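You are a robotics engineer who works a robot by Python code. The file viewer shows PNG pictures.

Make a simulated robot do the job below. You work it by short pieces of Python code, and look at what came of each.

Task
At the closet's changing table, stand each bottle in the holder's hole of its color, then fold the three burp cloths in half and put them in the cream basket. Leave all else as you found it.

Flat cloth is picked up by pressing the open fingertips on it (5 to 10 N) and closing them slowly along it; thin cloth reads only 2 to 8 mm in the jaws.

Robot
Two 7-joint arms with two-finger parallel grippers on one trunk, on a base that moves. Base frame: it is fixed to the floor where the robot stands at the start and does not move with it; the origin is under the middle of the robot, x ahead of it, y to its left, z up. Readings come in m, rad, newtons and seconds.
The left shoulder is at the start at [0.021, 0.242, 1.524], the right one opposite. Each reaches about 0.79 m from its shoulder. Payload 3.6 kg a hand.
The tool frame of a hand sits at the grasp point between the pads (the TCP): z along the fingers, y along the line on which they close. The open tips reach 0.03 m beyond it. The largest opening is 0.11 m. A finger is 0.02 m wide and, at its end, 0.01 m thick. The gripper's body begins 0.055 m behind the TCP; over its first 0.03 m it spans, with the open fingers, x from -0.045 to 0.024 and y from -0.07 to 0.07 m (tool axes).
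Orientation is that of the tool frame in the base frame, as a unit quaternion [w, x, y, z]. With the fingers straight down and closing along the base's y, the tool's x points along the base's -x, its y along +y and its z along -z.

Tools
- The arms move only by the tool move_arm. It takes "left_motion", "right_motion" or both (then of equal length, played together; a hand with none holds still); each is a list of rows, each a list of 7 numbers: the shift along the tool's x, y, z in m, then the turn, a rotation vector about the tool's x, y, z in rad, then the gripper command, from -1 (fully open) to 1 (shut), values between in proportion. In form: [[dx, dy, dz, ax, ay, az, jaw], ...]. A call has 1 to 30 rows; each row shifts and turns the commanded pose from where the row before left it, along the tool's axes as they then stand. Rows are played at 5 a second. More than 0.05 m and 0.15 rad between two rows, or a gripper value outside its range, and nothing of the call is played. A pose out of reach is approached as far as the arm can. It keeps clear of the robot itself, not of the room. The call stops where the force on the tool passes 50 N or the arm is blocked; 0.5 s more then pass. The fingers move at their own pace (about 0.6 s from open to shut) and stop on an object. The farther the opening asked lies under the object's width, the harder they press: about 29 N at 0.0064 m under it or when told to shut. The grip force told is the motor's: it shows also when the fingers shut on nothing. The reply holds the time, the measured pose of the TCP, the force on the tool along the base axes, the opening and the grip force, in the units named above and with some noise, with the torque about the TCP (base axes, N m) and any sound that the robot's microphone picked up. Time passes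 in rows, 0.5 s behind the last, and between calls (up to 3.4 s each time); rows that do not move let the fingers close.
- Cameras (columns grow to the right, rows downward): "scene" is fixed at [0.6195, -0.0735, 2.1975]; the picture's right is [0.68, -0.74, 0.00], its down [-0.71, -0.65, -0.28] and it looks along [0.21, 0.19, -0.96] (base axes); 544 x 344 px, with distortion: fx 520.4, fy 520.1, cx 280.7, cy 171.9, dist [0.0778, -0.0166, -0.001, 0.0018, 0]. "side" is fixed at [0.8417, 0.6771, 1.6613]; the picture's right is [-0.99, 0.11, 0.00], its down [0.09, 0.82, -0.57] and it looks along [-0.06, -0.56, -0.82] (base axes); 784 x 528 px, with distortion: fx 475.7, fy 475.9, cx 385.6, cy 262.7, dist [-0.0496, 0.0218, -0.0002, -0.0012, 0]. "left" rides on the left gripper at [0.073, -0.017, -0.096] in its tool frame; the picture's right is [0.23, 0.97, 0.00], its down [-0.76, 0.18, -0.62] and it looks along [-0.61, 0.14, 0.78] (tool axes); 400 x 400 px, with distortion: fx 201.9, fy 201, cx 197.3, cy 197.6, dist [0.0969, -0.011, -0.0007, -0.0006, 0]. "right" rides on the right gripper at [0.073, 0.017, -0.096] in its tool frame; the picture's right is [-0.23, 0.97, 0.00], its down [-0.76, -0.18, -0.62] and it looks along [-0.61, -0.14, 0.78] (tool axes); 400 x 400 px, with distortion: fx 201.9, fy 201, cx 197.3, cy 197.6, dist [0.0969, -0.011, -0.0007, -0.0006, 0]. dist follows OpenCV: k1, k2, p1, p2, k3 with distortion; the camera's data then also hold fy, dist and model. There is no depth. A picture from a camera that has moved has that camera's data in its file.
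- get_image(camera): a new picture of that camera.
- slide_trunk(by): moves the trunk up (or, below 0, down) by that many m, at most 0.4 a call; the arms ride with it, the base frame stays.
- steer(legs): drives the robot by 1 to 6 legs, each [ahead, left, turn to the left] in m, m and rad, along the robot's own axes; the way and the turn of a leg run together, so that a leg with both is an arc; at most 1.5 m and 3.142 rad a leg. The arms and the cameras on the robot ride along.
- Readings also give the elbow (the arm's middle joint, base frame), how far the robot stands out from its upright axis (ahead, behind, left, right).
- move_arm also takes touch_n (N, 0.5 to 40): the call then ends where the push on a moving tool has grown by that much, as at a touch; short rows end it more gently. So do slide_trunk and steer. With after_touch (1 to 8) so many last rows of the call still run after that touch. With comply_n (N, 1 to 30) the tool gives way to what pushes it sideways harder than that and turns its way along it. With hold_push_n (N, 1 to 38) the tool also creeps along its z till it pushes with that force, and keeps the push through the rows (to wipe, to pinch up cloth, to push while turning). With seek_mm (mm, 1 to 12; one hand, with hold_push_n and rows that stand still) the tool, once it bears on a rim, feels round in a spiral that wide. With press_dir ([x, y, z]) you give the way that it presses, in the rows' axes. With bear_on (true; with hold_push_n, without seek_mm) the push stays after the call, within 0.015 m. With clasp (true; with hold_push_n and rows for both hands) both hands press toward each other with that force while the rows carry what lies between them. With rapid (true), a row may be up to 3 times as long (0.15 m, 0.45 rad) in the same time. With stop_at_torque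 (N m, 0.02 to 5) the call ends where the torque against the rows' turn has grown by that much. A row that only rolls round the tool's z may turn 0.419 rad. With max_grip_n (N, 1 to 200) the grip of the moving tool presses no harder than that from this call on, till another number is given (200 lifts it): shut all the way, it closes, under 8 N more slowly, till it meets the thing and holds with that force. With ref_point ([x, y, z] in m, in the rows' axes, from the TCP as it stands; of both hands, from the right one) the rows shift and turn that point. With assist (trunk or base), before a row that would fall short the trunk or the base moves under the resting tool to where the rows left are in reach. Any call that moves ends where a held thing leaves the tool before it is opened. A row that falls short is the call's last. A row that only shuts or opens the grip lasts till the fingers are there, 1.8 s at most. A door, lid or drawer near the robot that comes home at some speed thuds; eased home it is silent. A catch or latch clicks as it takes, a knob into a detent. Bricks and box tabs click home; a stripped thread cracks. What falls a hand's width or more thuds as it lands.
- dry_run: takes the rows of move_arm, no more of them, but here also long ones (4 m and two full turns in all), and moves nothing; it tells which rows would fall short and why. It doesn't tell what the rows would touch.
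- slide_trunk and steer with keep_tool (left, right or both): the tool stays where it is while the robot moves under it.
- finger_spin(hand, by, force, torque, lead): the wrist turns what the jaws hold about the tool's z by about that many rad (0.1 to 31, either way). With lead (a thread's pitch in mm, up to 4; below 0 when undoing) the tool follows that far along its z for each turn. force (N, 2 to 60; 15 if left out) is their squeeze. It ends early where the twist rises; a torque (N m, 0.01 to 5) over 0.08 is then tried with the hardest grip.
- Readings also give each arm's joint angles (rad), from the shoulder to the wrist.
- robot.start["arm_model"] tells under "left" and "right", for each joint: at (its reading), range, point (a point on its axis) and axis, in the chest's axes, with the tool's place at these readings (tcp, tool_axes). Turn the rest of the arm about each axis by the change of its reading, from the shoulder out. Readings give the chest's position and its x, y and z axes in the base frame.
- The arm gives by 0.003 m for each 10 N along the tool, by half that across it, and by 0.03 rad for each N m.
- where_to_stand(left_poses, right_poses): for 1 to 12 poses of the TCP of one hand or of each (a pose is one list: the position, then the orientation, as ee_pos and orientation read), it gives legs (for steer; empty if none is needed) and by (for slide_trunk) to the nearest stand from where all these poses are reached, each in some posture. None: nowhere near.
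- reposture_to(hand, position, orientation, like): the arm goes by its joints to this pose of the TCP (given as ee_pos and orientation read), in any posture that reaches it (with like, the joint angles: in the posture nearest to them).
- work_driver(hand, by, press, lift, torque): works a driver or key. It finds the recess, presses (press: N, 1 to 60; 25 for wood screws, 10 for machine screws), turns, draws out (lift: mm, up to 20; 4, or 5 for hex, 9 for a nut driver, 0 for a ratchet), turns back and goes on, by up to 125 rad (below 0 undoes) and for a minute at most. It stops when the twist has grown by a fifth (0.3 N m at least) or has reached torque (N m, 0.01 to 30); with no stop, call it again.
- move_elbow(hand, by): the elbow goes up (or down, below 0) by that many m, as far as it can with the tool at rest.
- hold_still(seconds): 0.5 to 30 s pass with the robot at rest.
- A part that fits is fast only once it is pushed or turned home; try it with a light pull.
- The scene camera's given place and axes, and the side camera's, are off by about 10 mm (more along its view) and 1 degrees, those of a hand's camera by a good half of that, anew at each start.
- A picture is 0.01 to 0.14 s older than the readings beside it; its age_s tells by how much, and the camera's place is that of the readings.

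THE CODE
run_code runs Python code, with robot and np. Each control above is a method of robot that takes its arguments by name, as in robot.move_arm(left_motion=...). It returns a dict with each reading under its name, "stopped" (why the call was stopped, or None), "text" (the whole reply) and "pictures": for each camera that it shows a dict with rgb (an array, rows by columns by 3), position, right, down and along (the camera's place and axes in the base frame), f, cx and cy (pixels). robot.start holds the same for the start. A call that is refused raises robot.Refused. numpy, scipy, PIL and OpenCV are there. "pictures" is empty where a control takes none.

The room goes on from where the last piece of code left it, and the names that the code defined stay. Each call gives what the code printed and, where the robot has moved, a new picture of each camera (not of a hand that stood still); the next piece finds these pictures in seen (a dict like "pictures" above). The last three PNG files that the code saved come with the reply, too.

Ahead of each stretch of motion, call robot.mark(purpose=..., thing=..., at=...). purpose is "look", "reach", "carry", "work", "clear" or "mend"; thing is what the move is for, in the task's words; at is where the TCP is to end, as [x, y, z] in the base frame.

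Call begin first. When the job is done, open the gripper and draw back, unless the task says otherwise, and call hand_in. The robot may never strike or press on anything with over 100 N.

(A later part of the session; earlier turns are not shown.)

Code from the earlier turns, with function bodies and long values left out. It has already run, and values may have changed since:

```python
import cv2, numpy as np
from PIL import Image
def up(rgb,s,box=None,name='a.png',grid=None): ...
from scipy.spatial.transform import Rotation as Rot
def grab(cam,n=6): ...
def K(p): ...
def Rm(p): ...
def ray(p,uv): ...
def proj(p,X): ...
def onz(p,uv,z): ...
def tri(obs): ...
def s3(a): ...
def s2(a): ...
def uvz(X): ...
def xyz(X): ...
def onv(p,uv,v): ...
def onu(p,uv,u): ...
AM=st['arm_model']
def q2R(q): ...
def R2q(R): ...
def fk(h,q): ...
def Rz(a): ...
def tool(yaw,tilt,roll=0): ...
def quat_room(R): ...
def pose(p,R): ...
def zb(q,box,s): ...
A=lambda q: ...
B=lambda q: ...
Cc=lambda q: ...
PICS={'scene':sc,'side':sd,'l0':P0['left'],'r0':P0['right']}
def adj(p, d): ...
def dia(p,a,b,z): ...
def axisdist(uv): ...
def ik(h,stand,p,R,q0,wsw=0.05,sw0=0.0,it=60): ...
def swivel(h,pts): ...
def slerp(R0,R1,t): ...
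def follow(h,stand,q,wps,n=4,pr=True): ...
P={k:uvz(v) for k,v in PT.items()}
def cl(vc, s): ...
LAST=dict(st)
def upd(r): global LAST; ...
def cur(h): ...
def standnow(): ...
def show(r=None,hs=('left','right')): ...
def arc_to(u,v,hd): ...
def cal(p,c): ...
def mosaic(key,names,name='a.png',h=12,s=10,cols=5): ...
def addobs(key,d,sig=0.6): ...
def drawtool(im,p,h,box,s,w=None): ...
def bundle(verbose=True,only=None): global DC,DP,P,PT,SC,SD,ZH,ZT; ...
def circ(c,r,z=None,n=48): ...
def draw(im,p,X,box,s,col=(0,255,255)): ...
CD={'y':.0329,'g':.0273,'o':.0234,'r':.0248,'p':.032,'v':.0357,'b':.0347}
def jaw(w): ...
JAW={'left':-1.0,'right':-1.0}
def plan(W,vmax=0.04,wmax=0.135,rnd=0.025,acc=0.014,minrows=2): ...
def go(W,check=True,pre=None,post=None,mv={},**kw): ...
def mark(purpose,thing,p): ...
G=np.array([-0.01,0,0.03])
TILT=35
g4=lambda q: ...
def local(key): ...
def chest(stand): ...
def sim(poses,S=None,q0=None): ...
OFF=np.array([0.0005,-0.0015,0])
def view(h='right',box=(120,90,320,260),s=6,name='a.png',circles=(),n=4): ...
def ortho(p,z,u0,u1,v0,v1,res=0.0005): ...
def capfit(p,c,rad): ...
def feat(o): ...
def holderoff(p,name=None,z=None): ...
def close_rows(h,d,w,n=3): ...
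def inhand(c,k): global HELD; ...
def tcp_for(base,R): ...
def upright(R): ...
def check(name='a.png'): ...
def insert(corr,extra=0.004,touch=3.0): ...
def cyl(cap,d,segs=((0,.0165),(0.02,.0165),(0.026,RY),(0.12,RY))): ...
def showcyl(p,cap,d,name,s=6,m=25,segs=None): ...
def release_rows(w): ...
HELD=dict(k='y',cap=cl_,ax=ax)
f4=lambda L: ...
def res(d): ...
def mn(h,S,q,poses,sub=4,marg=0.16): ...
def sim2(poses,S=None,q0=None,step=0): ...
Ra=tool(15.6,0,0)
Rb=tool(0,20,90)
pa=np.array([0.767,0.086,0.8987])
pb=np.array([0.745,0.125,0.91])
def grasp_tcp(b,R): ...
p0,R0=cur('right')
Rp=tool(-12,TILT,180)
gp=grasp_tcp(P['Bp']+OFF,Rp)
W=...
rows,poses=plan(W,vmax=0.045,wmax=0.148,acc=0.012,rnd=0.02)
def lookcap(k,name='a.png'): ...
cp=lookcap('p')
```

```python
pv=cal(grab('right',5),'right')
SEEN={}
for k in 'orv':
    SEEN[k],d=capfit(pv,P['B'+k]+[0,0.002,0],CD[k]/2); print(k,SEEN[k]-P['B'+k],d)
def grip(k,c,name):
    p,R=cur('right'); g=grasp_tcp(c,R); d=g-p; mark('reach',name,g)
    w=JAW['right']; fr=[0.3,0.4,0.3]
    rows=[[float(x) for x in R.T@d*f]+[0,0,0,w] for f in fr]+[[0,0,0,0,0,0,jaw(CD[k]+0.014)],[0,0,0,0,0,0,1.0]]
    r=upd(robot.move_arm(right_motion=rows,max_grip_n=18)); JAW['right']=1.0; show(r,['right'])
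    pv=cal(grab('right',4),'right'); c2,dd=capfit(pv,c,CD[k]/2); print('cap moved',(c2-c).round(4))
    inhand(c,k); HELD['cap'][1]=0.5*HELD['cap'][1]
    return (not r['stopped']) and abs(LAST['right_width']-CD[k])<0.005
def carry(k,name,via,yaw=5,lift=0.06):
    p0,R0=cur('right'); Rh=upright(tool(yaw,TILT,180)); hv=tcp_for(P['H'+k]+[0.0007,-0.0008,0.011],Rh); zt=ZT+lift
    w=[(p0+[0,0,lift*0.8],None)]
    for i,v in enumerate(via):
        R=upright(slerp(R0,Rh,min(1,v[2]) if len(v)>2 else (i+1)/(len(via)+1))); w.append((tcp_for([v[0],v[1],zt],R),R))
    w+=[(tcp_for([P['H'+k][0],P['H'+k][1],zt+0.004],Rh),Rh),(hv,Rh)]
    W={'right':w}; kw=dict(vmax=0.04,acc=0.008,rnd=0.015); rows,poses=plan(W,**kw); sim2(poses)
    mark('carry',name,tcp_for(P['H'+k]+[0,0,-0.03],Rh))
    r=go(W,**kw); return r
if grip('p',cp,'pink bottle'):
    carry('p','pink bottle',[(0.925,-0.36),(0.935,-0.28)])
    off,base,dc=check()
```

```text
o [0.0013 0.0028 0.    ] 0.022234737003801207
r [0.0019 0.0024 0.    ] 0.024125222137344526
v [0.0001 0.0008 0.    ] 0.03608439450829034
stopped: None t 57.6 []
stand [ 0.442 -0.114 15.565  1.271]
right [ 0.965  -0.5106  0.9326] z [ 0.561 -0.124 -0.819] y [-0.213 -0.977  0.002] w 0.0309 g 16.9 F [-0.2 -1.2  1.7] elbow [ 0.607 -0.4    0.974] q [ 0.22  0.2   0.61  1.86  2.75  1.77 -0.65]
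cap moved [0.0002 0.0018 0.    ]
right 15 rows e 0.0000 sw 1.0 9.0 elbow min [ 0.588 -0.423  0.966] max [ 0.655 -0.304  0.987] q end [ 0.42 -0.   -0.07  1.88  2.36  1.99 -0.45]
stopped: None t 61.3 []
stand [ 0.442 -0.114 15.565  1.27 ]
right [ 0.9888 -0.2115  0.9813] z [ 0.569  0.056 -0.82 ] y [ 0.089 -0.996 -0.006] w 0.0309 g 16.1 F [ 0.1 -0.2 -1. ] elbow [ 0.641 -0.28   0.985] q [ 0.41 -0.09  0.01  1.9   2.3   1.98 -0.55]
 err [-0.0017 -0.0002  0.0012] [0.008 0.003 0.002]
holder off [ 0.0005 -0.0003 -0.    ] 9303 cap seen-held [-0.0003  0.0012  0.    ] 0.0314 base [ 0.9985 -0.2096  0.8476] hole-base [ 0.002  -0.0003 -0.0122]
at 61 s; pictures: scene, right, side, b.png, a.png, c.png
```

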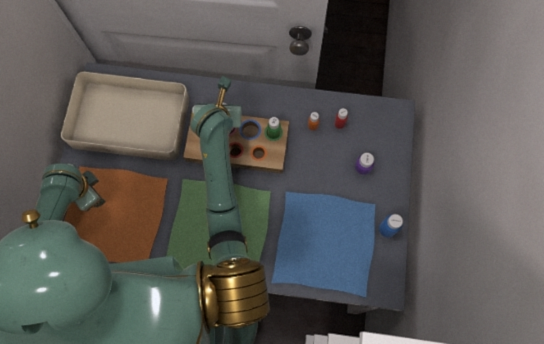

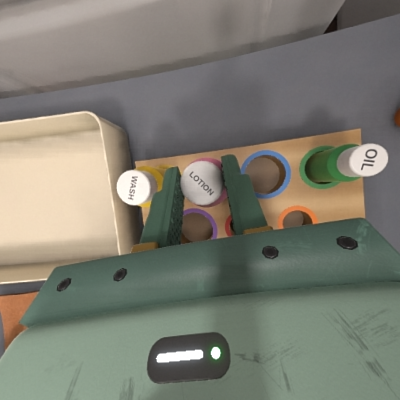

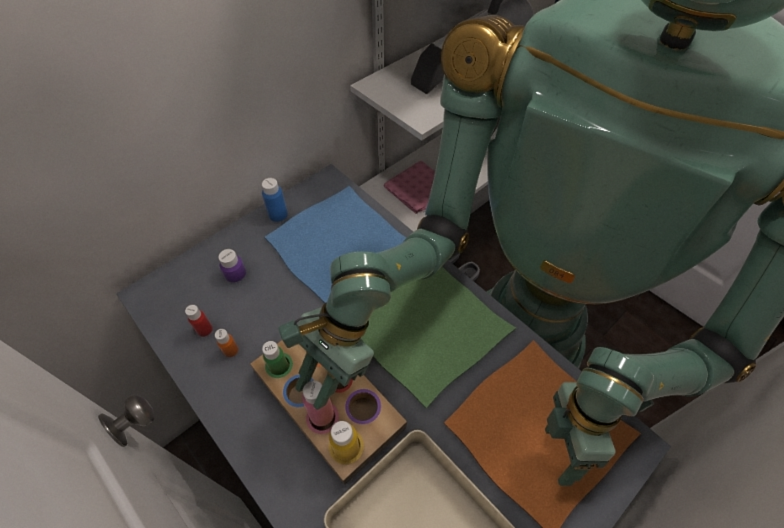

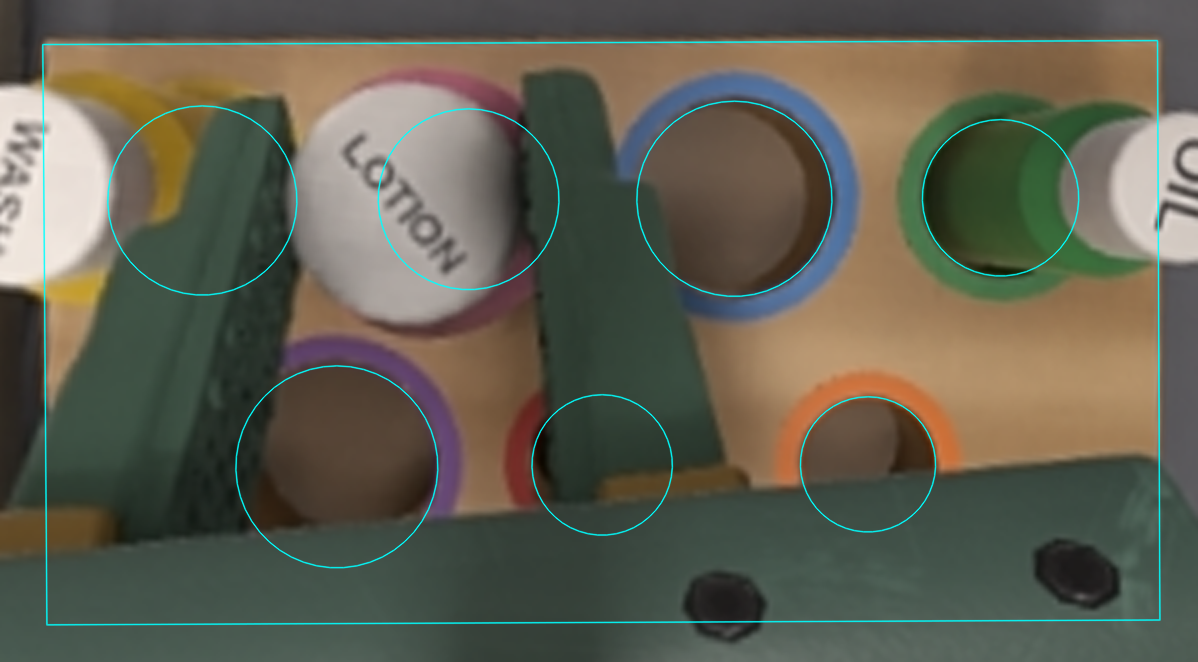

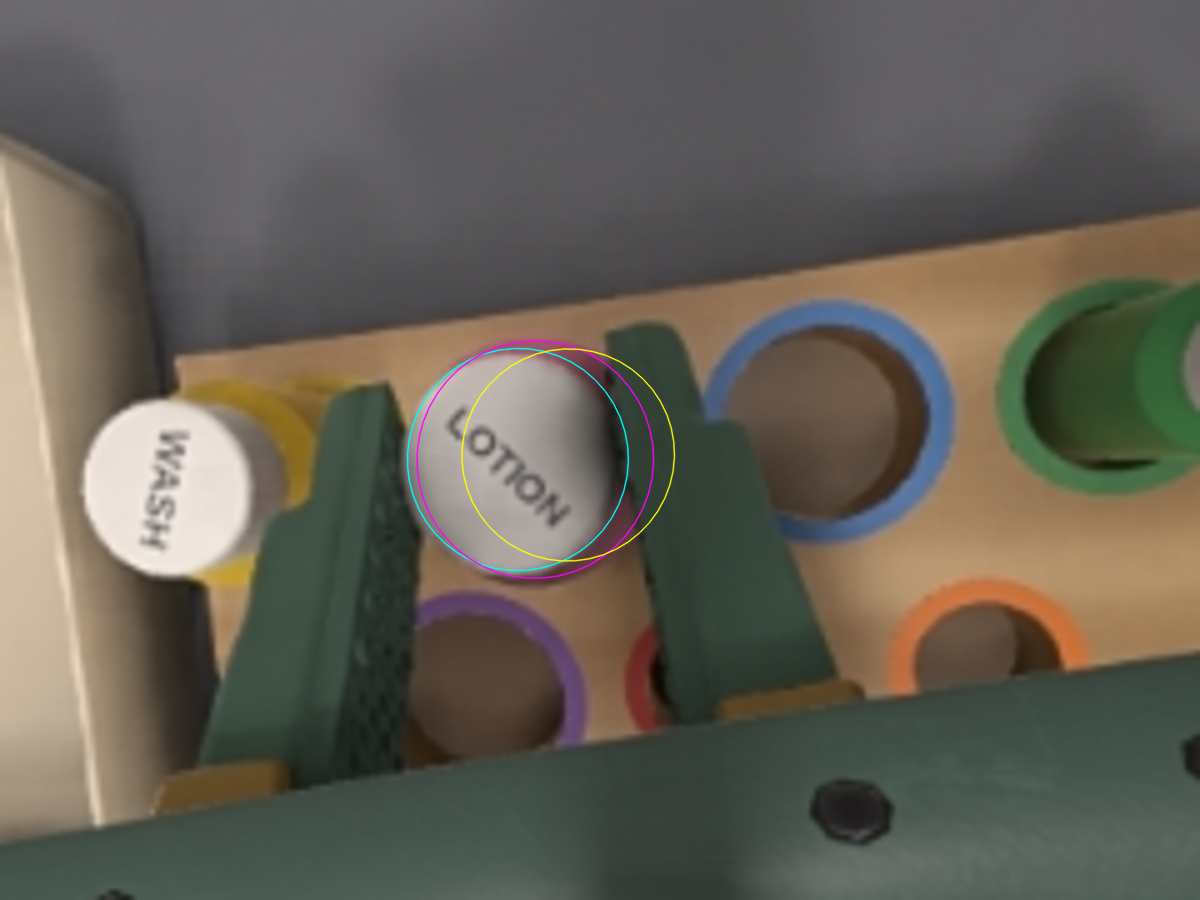

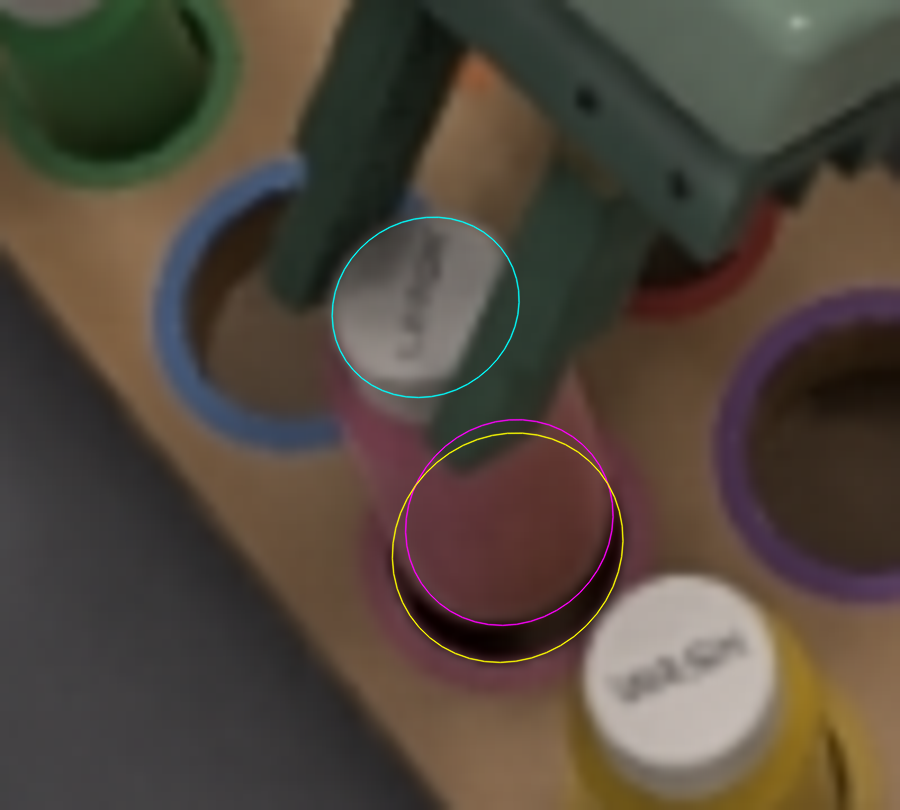

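```python
dep=insert([0.0021,-0.0007],extra=0.001)
import itertools
def handpts(h,p,R,w=0.06):
    sy=-1 if h=='left' else 1
    B=[(-.045,.024,-.07,.07,-.085,-.055),(-.035,.035,-.07,.07,-.11,-.085),(-.01,.01,-w/2-.02,w/2+.02,-.055,0.0),(-.01,.01,-w/2-.01,w/2+.01,0,.03),(.058,.095,sy*.017-.018,sy*.017+.018,-.125,-.085),(-.045,.045,-.045,.045,-.24,-.11)]
    X=np.array([c for b in B for c in itertools.product(b[0:2],b[2:4],b[4:6])]); return p+X@R.T
print('wall',uvz(onz(cal(PICS['l0'],'left'),[s3((230,260)),s3((460,580))],0.0)),P['t_nr'],P['t_fr'])
p0,R0=cur('right')
for yaw in(-45,-60,-75):
    Rb=tool(yaw,TILT,180); gb=grasp_tcp(P['Bb']+[0,0.001,0],Rb)
    W={'right':[(p0+[-0.012,0,0.05],None,jaw(0.045)),(gb+[0.02,0.05,0.07],Rb,jaw(0.06)),(gb+[0,0,0.025],Rb)]}
    rows,poses=plan(W,vmax=0.045,wmax=0.148,acc=0.012,rnd=0.02); print(yaw,handpts('right',gb,Rb)[:,1].min()); sim2(poses); print(robot.dry_run(right_motion=rows['right'][:30])['text'])
```

```text
stopped: stopped in row 10 (right hand): the force on the tool changed by as much as was asked; the commanded pose now lies on the row's line, as far along as the tool got t 64.1 []
stand [ 0.442 -0.114 15.565  1.27 ]
right [ 0.9912 -0.2125  0.9404] z [ 0.569  0.054 -0.821] y [ 0.088 -0.996 -0.004] w 0.0309 g 16.6 F [-0.1 -0.1 -1.2] elbow [ 0.623 -0.275  0.979] q [ 0.36 -0.13  0.04  1.82  2.38  1.78 -0.47]
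base [ 1.0008 -0.2108  0.8067] depth 0.028796587363747794
wall [[ 0.2975 -0.751   0.    ]
 [ 1.0118 -0.7516  0.    ]] [ 0.5678 -0.7409  0.7987] [ 1.1672 -0.7359  0.7986]
-45 -0.7231693191407214
right 16 rows e 0.0001 sw -8.0 7.0 elbow min [ 0.525 -0.418  0.959] max [ 0.633 -0.276  0.982] q end [ 0.02  0.11  1.21  2.1   2.7   1.91 -0.69]
every row is in reach
-60 -0.7180050973924759
right 16 rows e 0.0001 sw -8.0 4.0 elbow min [ 0.538 -0.411  0.959] max [ 0.633 -0.276  0.982] q end [ 0.03  0.11  1.11  2.11  2.48  1.93 -0.41]
every row is in reach
-75 -0.7114668344991901
right 16 rows e 0.0001 sw -8.0 2.0 elbow min [ 0.55  -0.405  0.959] max [ 0.633 -0.276  0.982] q end [ 0.06  0.14  1.02  2.07  2.24  2.03 -0.18]
every row is in reach
at 64 s; pictures: scene, right, side
```

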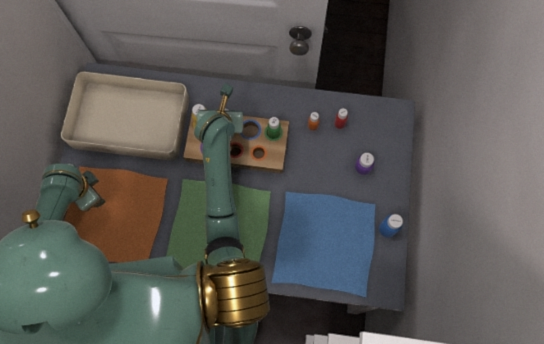

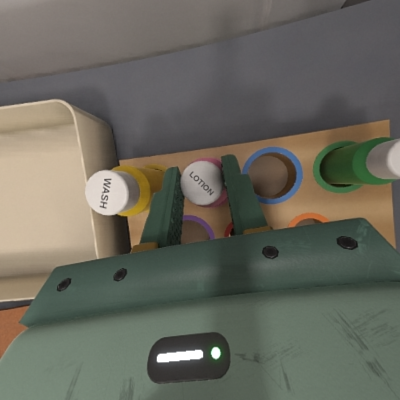

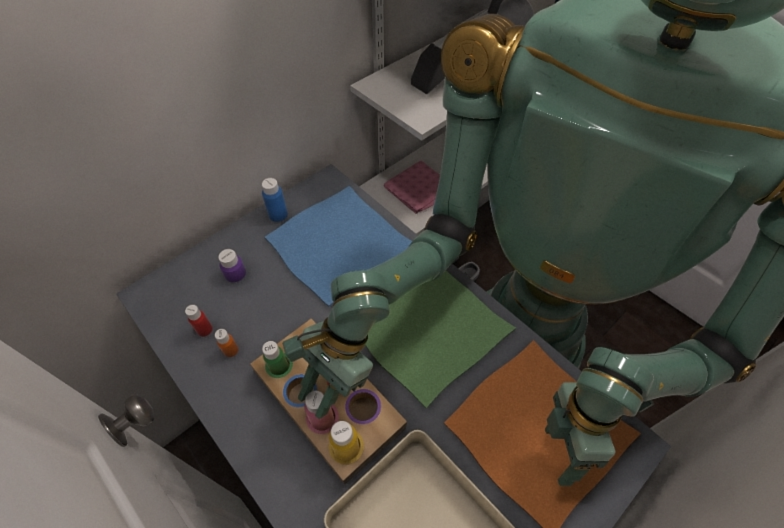

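```python
def letgo(k,name,w=0.013):
    p0,R0=cur('right'); f=R0[:,2].copy();f[2]=0;f/=np.linalg.norm(f); upp=p0-0.012*f+[0,0,0.05]
    mark('clear',name,upp); JAW['right']=jaw(CD[k]+w)
    upd(robot.move_arm(right_motion=[[0,0,0,0,0,0,JAW['right']]])); return upp
KW=dict(vmax=0.045,wmax=0.148,acc=0.010,rnd=0.02)
upp=letgo('p','pink bottle')
Rb=tool(-68,TILT,180); gb=grasp_tcp(P['Bb']+[0,0.002,0],Rb)
W={'right':[(upp,None),(gb+[0.015,0.04,0.065],Rb,jaw(0.06)),(gb+[0,0,0.025],Rb)]}
mark('reach','blue bottle',gb)
r=go(W,**KW)
cb=lookcap('b')
```

```text
stopped: None t 69.1 []
stand [ 0.442 -0.114 15.565  1.27 ]
right [ 0.7723 -0.6734  0.9466] z [ 0.226 -0.531 -0.817] y [-0.924 -0.382 -0.007] w 0.0589 g 0.1 F [-0.2  0.2  0.2] elbow [ 0.544 -0.4    0.961] q [ 0.05  0.12  1.06  2.1   2.36  1.96 -0.28]
 err [ 0.0021  0.0003 -0.0007] [-0.001 -0.008  0.009]
cap [ 0.7744 -0.6825  0.906 ] dia 0.0341 vs 0.0347 off [0.0004 0.0025 0.    ]
at 69 s; pictures: scene, right, side, a.png
```

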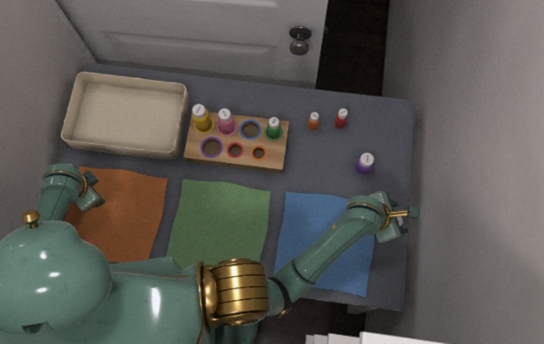

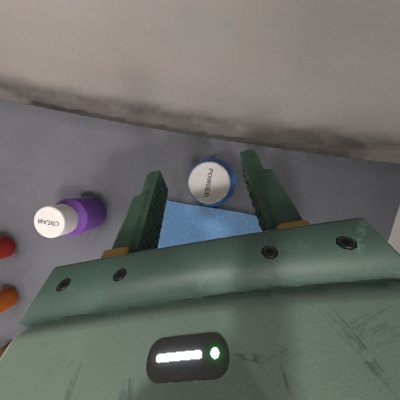

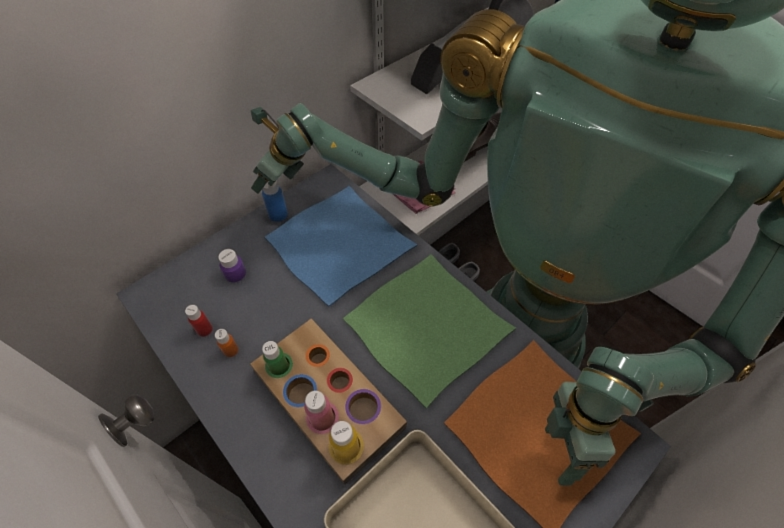

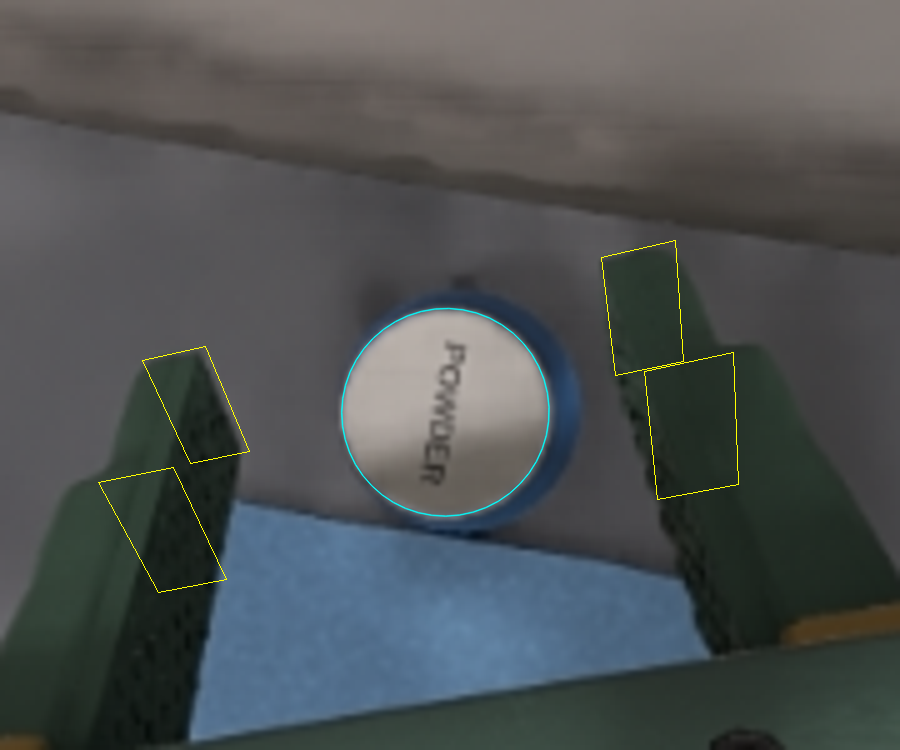

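```python
def safe(poses):
    for h in poses:
        o=mn(h,None,LAST[h+'_joint angles'],poses[h]); E=o[:,2:5]
        if h=='right':
            d=np.hypot(np.maximum(E[:,0]-0.478,0),np.maximum(E[:,1]+0.495,0)).min(); print('right elbow to shelf %.3f'%d,'e %.4f'%o[:,0].max()); assert d>0.085
        else:
            print('left elbow v max %.3f'%E[:,1].max(),'e %.4f'%o[:,0].max()); assert E[:,1].max()<0.192
_go=go
def go(W,check=True,mv={},**kw):
    safe(plan(W,**kw)[1]); return _go(W,check=check,mv=mv,**kw)
if grip('b',cb,'blue bottle'):
    carry('b','blue bottle',[(0.84,-0.50,0.45),(0.92,-0.30,1)])
    off,base,dc=check()
```

```text
stopped: None t 71.4 []
stand [ 0.442 -0.114 15.565  1.27 ]
right [ 0.7699 -0.6733  0.9232] z [ 0.223 -0.535 -0.815] y [-0.926 -0.378 -0.005] w 0.0341 g 16.4 F [ 0.1 -0.8  4.4] elbow [ 0.542 -0.384  0.959] q [ 0.06  0.06  1.08  2.05  2.4   1.84 -0.23]
cap moved [ 0.0007 -0.0011  0.    ]
right 18 rows e 0.0001 sw -5.0 3.0 elbow min [ 0.524 -0.411  0.956] max [ 0.637 -0.307  0.978] q end [ 0.36 -0.03  0.16  1.94  2.44  1.94 -0.65]
right elbow to shelf 0.107 e 0.0001
stopped: None t 75.4 []
stand [ 0.442 -0.114 15.565  1.27 ]
right [ 0.991  -0.2781  0.9702] z [ 0.57   0.06  -0.819] y [ 0.091 -0.996 -0.01 ] w 0.0341 g 15.5 F [ 0.  -0.1 -0.9] elbow [ 0.635 -0.31   0.977] q [ 0.37 -0.02  0.16  1.94  2.44  1.95 -0.64]
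 err [ 0.0004  0.0001 -0.0005] [0.004 0.008 0.004]
holder off [ 0.0004  0.0003 -0.    ] 7575 cap seen-held [-0.0006  0.0009  0.    ] 0.0345 base [ 1.0002 -0.2763  0.8458] hole-base [ 0.0004  0.0005 -0.0104]
at 75 s; pictures: scene, right, side, b.png, a.png, c.png
```

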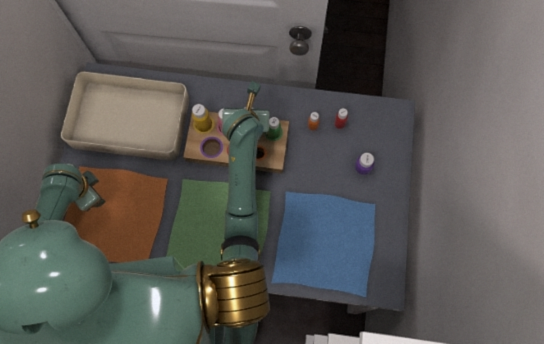

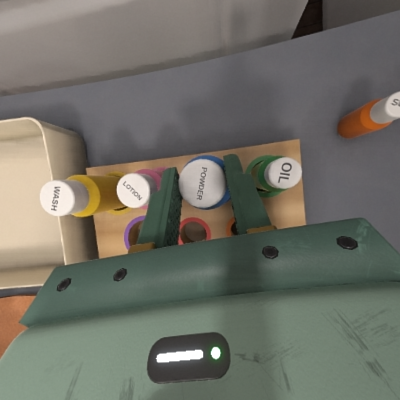

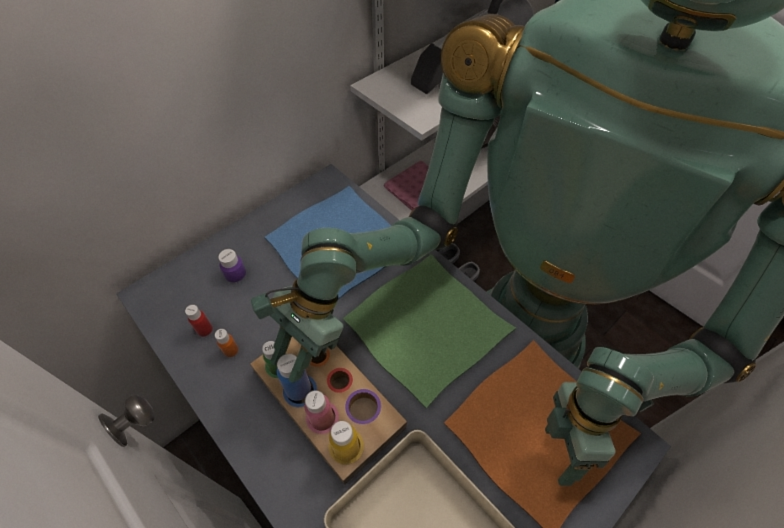

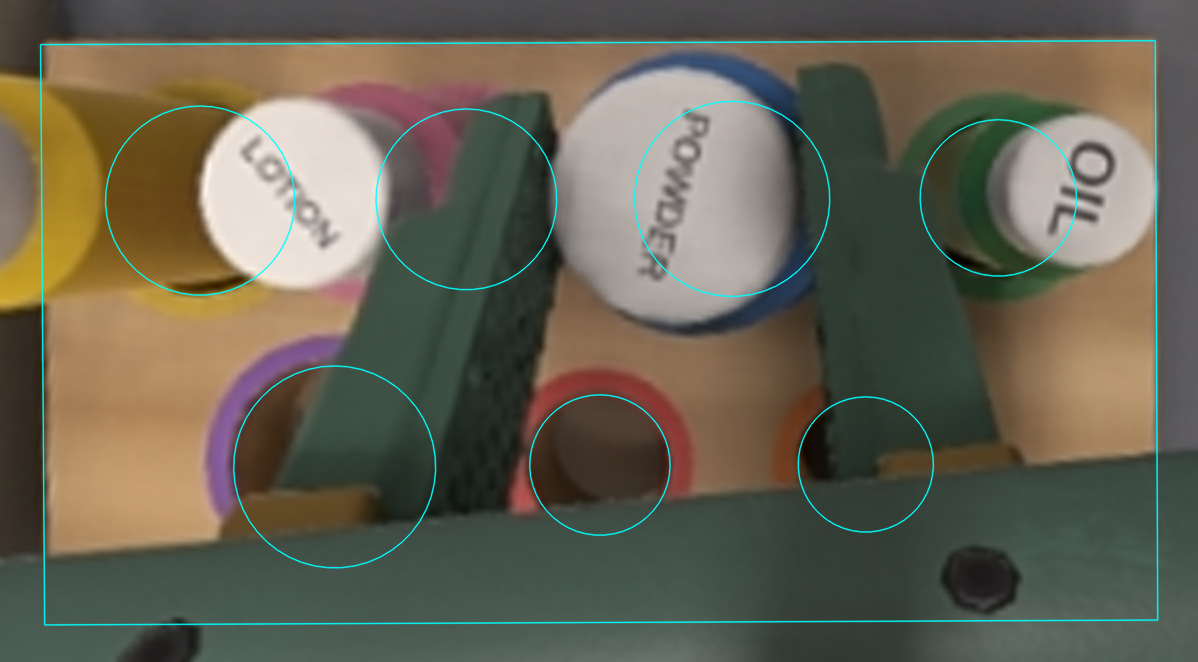

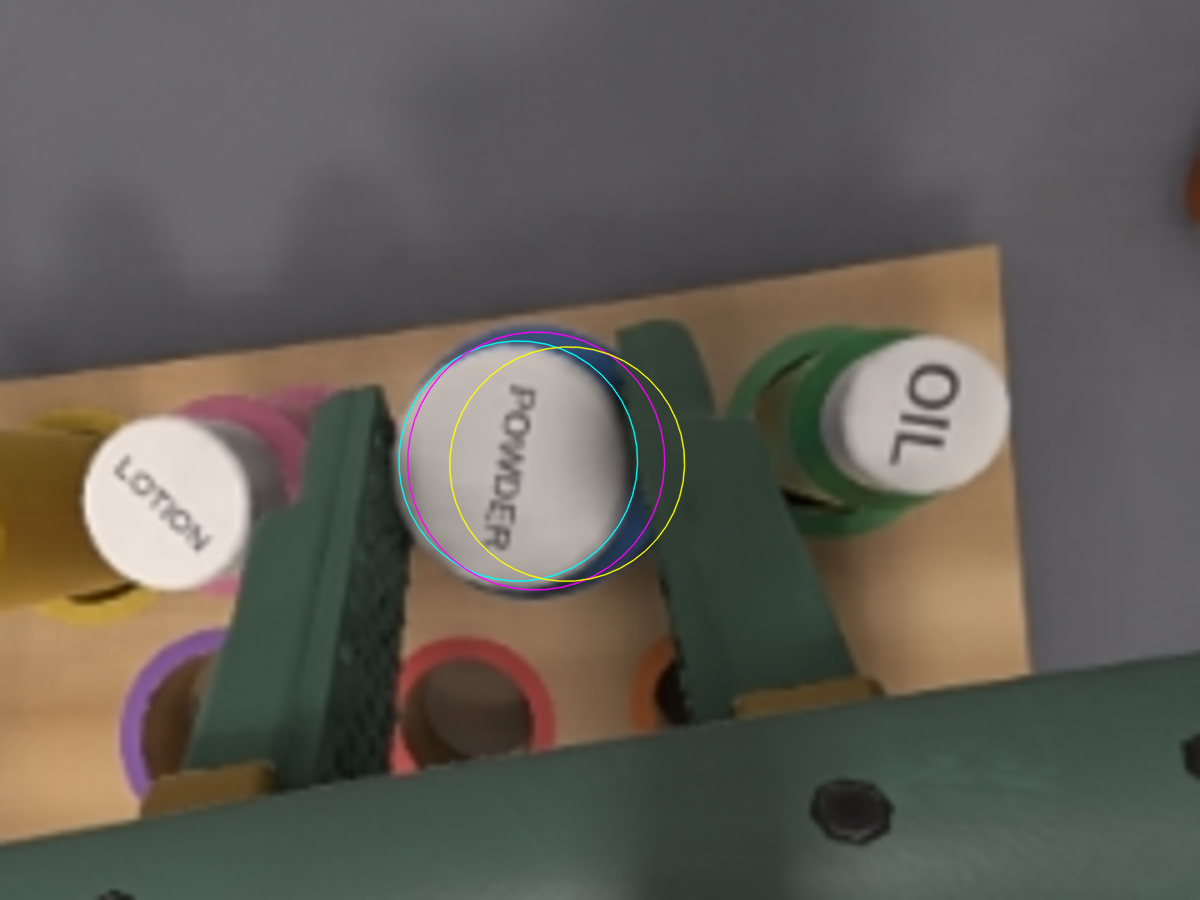

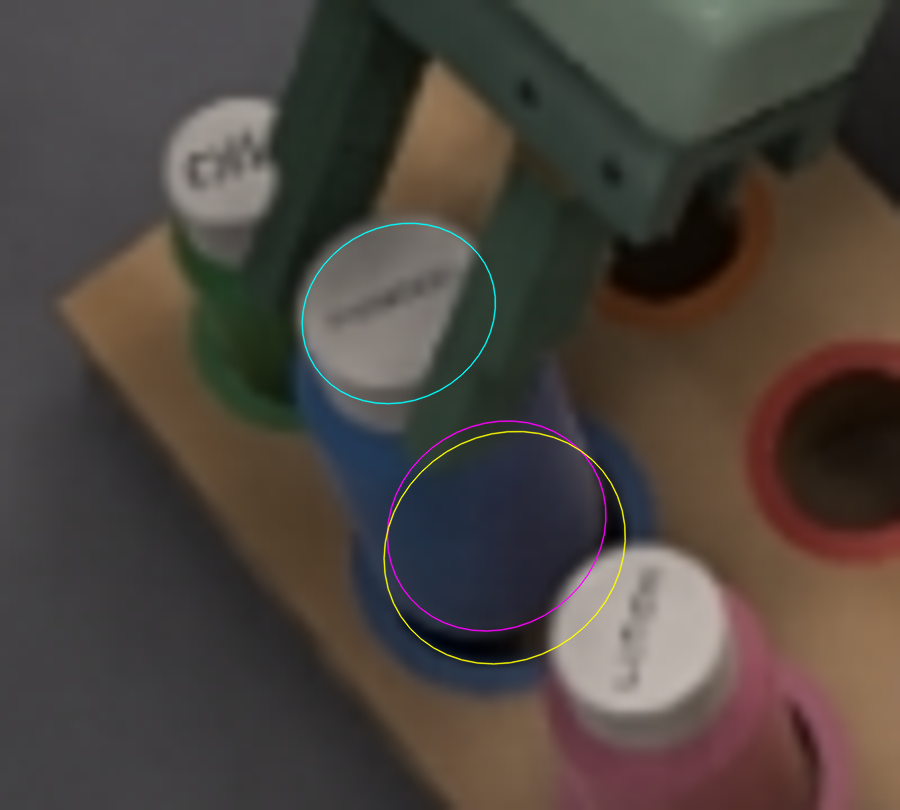

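```python
dep=insert([0.0003,0.0004],extra=0.001)
if dep>0.022:
    upp=letgo('b','blue bottle',0.011)
    Rv=tool(-28,TILT,180); gv=grasp_tcp(SEEN['v']+[0,0.001,0],Rv)
    W={'right':[(upp,None),([0.955,-0.42,upp[2]],None),(gv+[-0.003,0.012,0.065],Rv,jaw(0.062)),(gv+[0,0,0.025],Rv)]}
    W['right'][1]=([0.96,-0.42,upp[2]],tool(-10,TILT,180))
    mark('reach','purple bottle',gv)
    r=go(W,**KW)
    cv_=lookcap('v')
```

```text
stopped: None t 77.8 []
stand [ 0.442 -0.114 15.565  1.27 ]
right [ 0.9917 -0.2772  0.9305] z [ 0.571  0.057 -0.819] y [ 0.089 -0.996 -0.007] w 0.0339 g 16.1 F [-0.2  0.3  1.7] elbow [ 0.617 -0.3    0.973] q [ 0.32 -0.07  0.2   1.86  2.51  1.76 -0.59]
base [ 1.0009 -0.2757  0.8061] depth 0.02933479588018506
right elbow to shelf 0.163 e 0.0001
stopped: None t 81.4 []
stand [ 0.442 -0.114 15.565  1.271]
right [ 0.9347 -0.5999  0.9067] z [ 0.512 -0.267 -0.817] y [-0.47  -0.883 -0.006] w 0.0608 g 0.1 F [0.1 0.  0.2] elbow [ 0.612 -0.391  0.973] q [ 0.26  0.16  0.86  1.76  2.69  1.64 -0.6 ]
 err [-0.0008 -0.0001 -0.0002] [ 0.003 -0.007 -0.   ]
cap [ 0.9441 -0.6039  0.8656] dia 0.0356 vs 0.0357 off [-0.0002  0.0024  0.    ]
at 81 s; pictures: scene, right, side, a.png
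```

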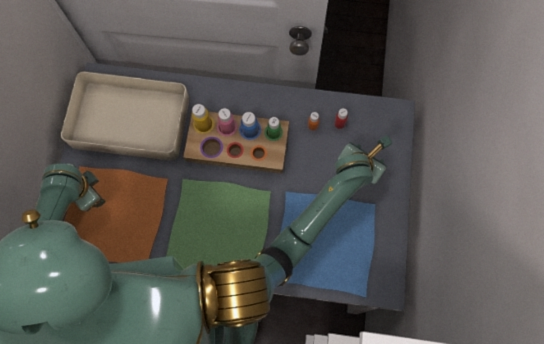

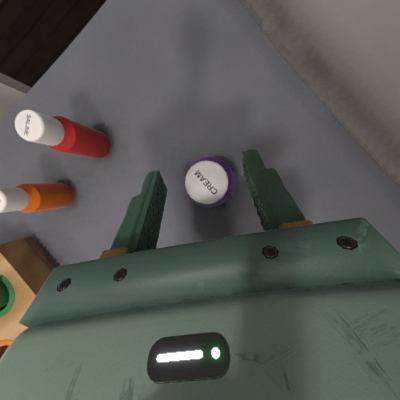

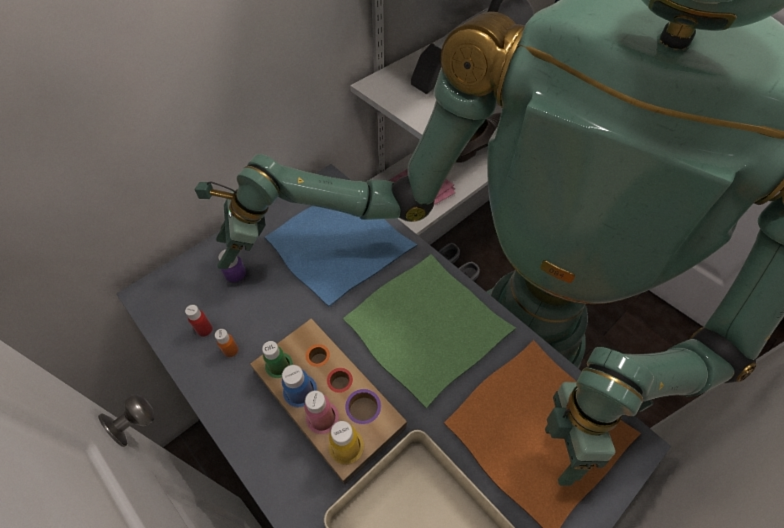

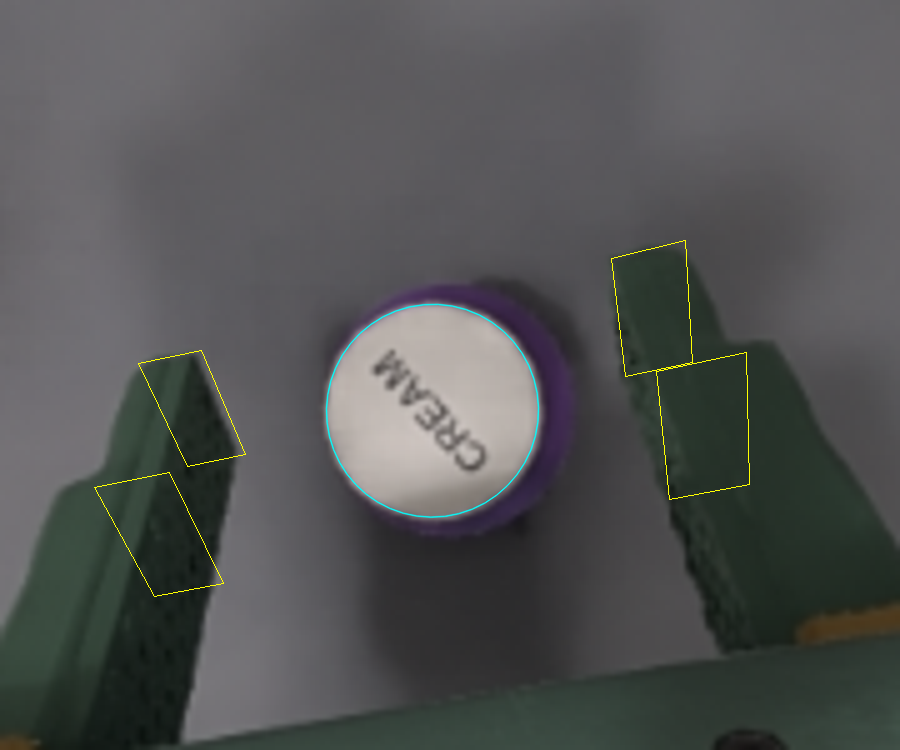

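```python
if grip('v',cv_,'purple bottle'):
    carry('v','purple bottle',[(0.918,-0.42,0.6),(0.918,-0.25,1)],yaw=5)
    off,base,dc=check()
```

```text
stopped: None t 83.8 []
stand [ 0.441 -0.114 15.565  1.271]
right [ 0.935  -0.5996  0.8828] z [ 0.511 -0.269 -0.817] y [-0.472 -0.882 -0.005] w 0.0354 g 16.4 F [-0.1 -0.5  3.2] elbow [ 0.61  -0.383  0.971] q [ 0.26  0.13  0.88  1.7   2.72  1.54 -0.59]
cap moved [0.001  0.0008 0.    ]
right 17 rows e 0.0000 sw -15.0 -3.0 elbow min [ 0.543 -0.398  0.957] max [ 0.613 -0.253  0.974] q end [ 0.17 -0.24 -0.06  1.99  2.26  1.77 -0.43]
right elbow to shelf 0.161 e 0.0000
stopped: None t 87.6 []
stand [ 0.442 -0.114 15.565  1.271]
right [ 0.923  -0.1777  0.9293] z [ 0.573  0.056 -0.818] y [ 0.087 -0.996 -0.007] w 0.0352 g 16.3 F [ 0.2  0.1 -0.5] elbow [ 0.575 -0.298  0.963] q [ 0.19 -0.08 -0.18  1.99  2.31  1.84 -0.29]
 err [-0.0007  0.0009 -0.001 ] [0.002 0.002 0.   ]
holder off [ 0.001  -0.0001 -0.    ] 10311 cap seen-held [0.0003 0.0013 0.    ] 0.036 base [ 0.9328 -0.1764  0.8454] hole-base [ 0.0013 -0.0004 -0.01  ]
at 88 s; pictures: scene, right, side, b.png, a.png, c.png
```

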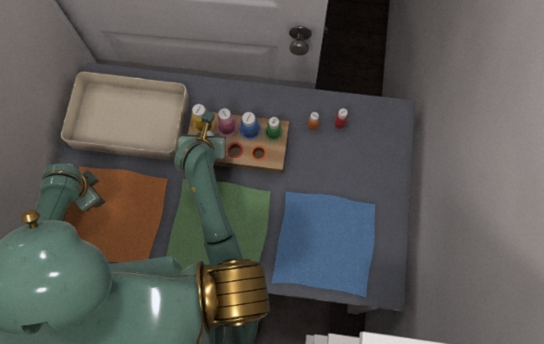

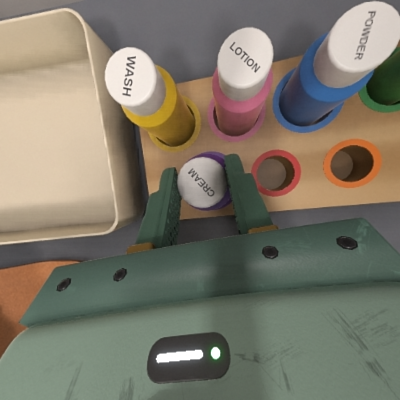

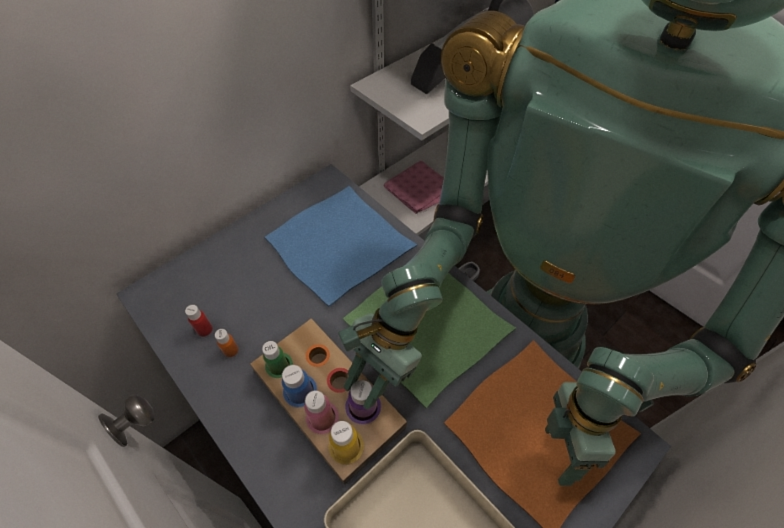

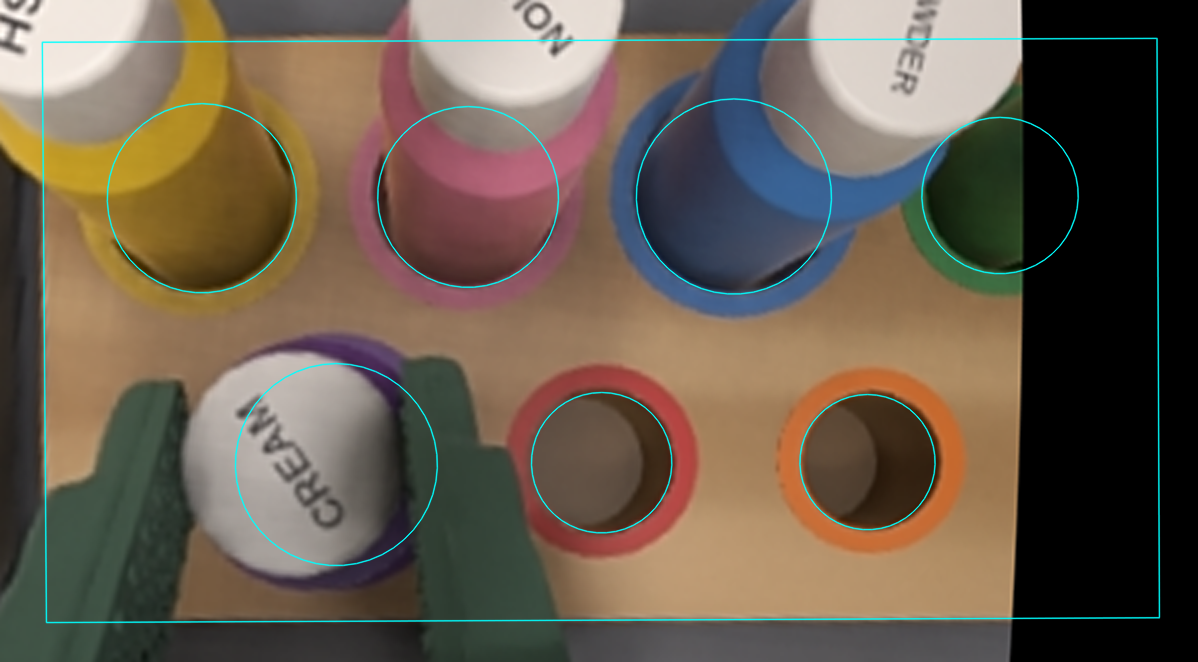

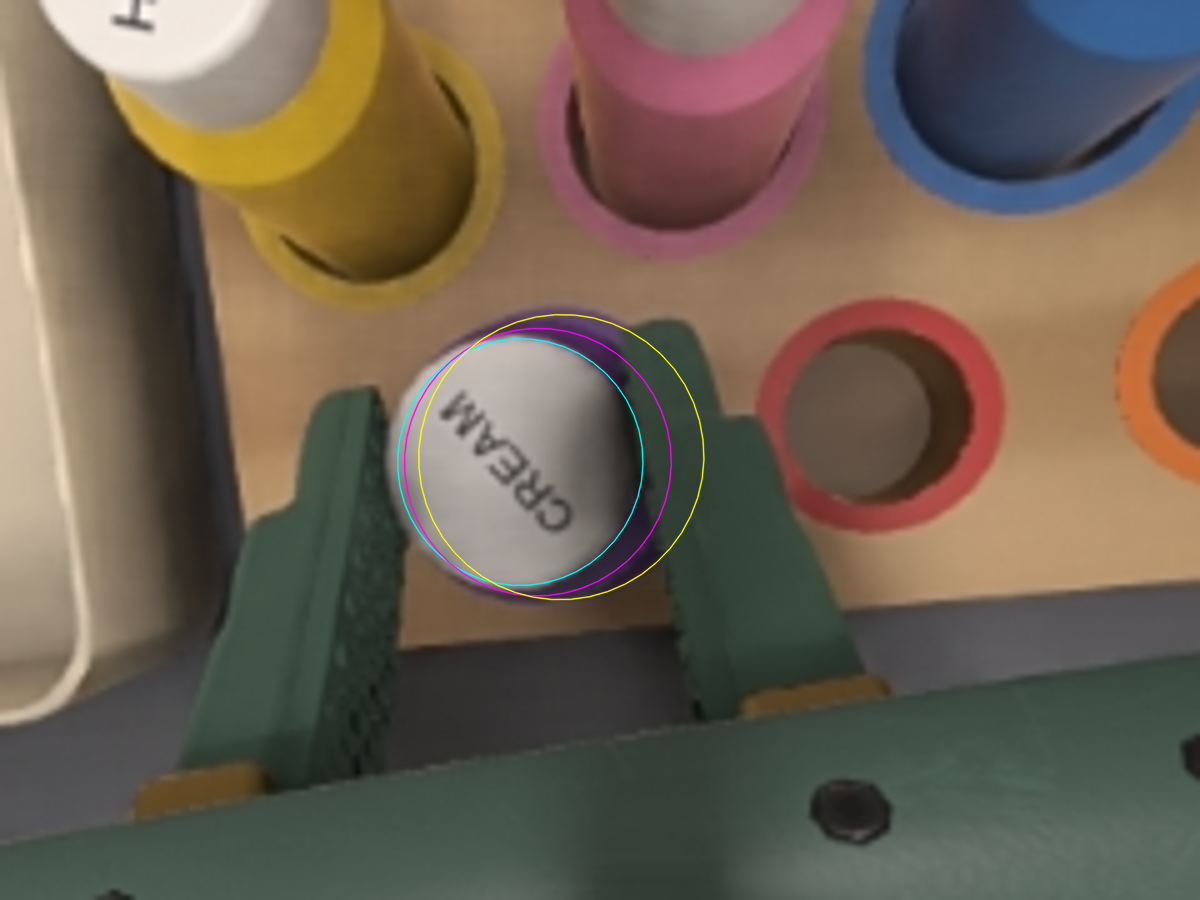

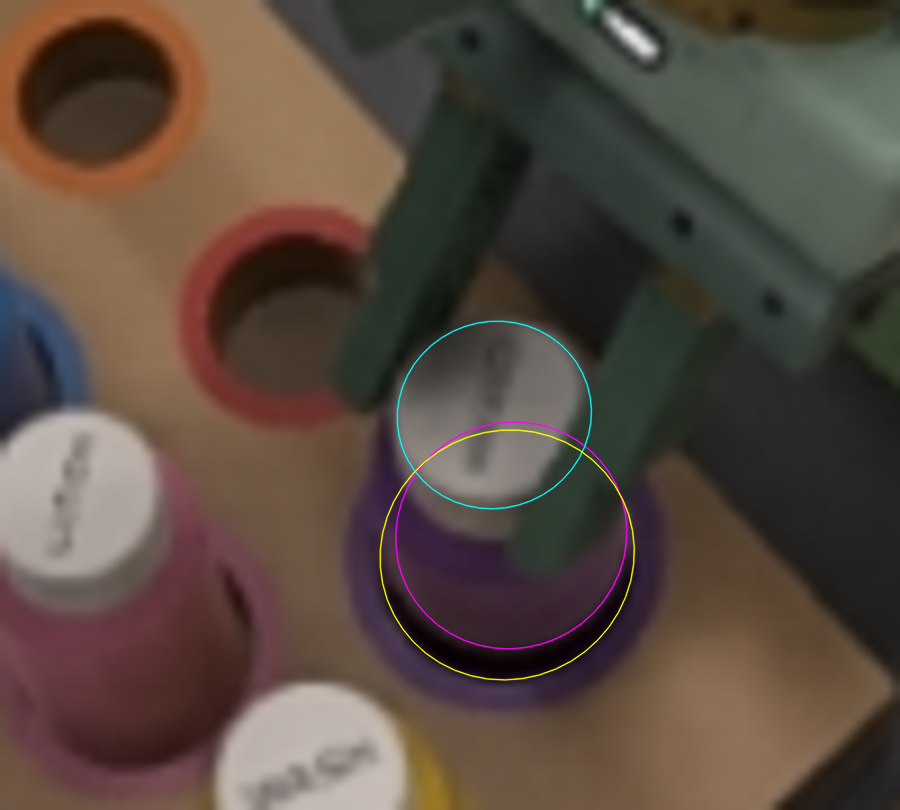

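```python
dep=insert([0.001,-0.0005],extra=0.001)
if dep>0.022:
    upp=letgo('v','purple bottle',0.013)
    Rr=tool(-8,TILT,180); gr=grasp_tcp(SEEN['r'],Rr)
    W={'right':[(upp,None),([0.92,-0.38,0.965],tool(-3,TILT,180)),(gr+[-0.02,0.01,0.062],Rr,jaw(0.05)),(gr+[0,0,0.025],Rr)]}
    mark('reach','red bottle',gr)
    r=go(W,**KW)
    cr=lookcap('r')
```

```text
stopped: stopped in row 10 (right hand): the force on the tool changed by as much as was asked; the commanded pose now lies on the row's line, as far along as the tool got t 90.4 []
stand [ 0.442 -0.114 15.565  1.271]
right [ 0.9246 -0.1788  0.8905] z [ 0.573  0.056 -0.818] y [ 0.087 -0.996 -0.007] w 0.0352 g 15.7 F [ 0.2  0.1 -0.9] elbow [ 0.561 -0.298  0.961] q [ 0.14 -0.09 -0.16  1.9   2.38  1.65 -0.21]
base [ 0.9344 -0.1774  0.8066] depth 0.028886297483476486
right elbow to shelf 0.131 e 0.0001
stopped: None t 94.5 []
stand [ 0.442 -0.114 15.565  1.27 ]
right [ 1.0584 -0.5236  0.9232] z [ 0.567 -0.083 -0.82 ] y [-0.141 -0.99   0.003] w 0.0482 g 0.0 F [-0.1 -0.1  0.4] elbow [ 0.71  -0.359  1.017] q [ 0.62  0.14  0.79  1.41  2.63  1.58 -0.9 ]
 err [0.0001 0.0002 0.001 ] [-0.003  0.001 -0.002]
cap [ 1.0649 -0.526   0.8809] dia 0.0231 vs 0.0248 off [-0.0014  0.0016  0.    ]
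at 94 s; pictures: scene, right, side, a.png
```

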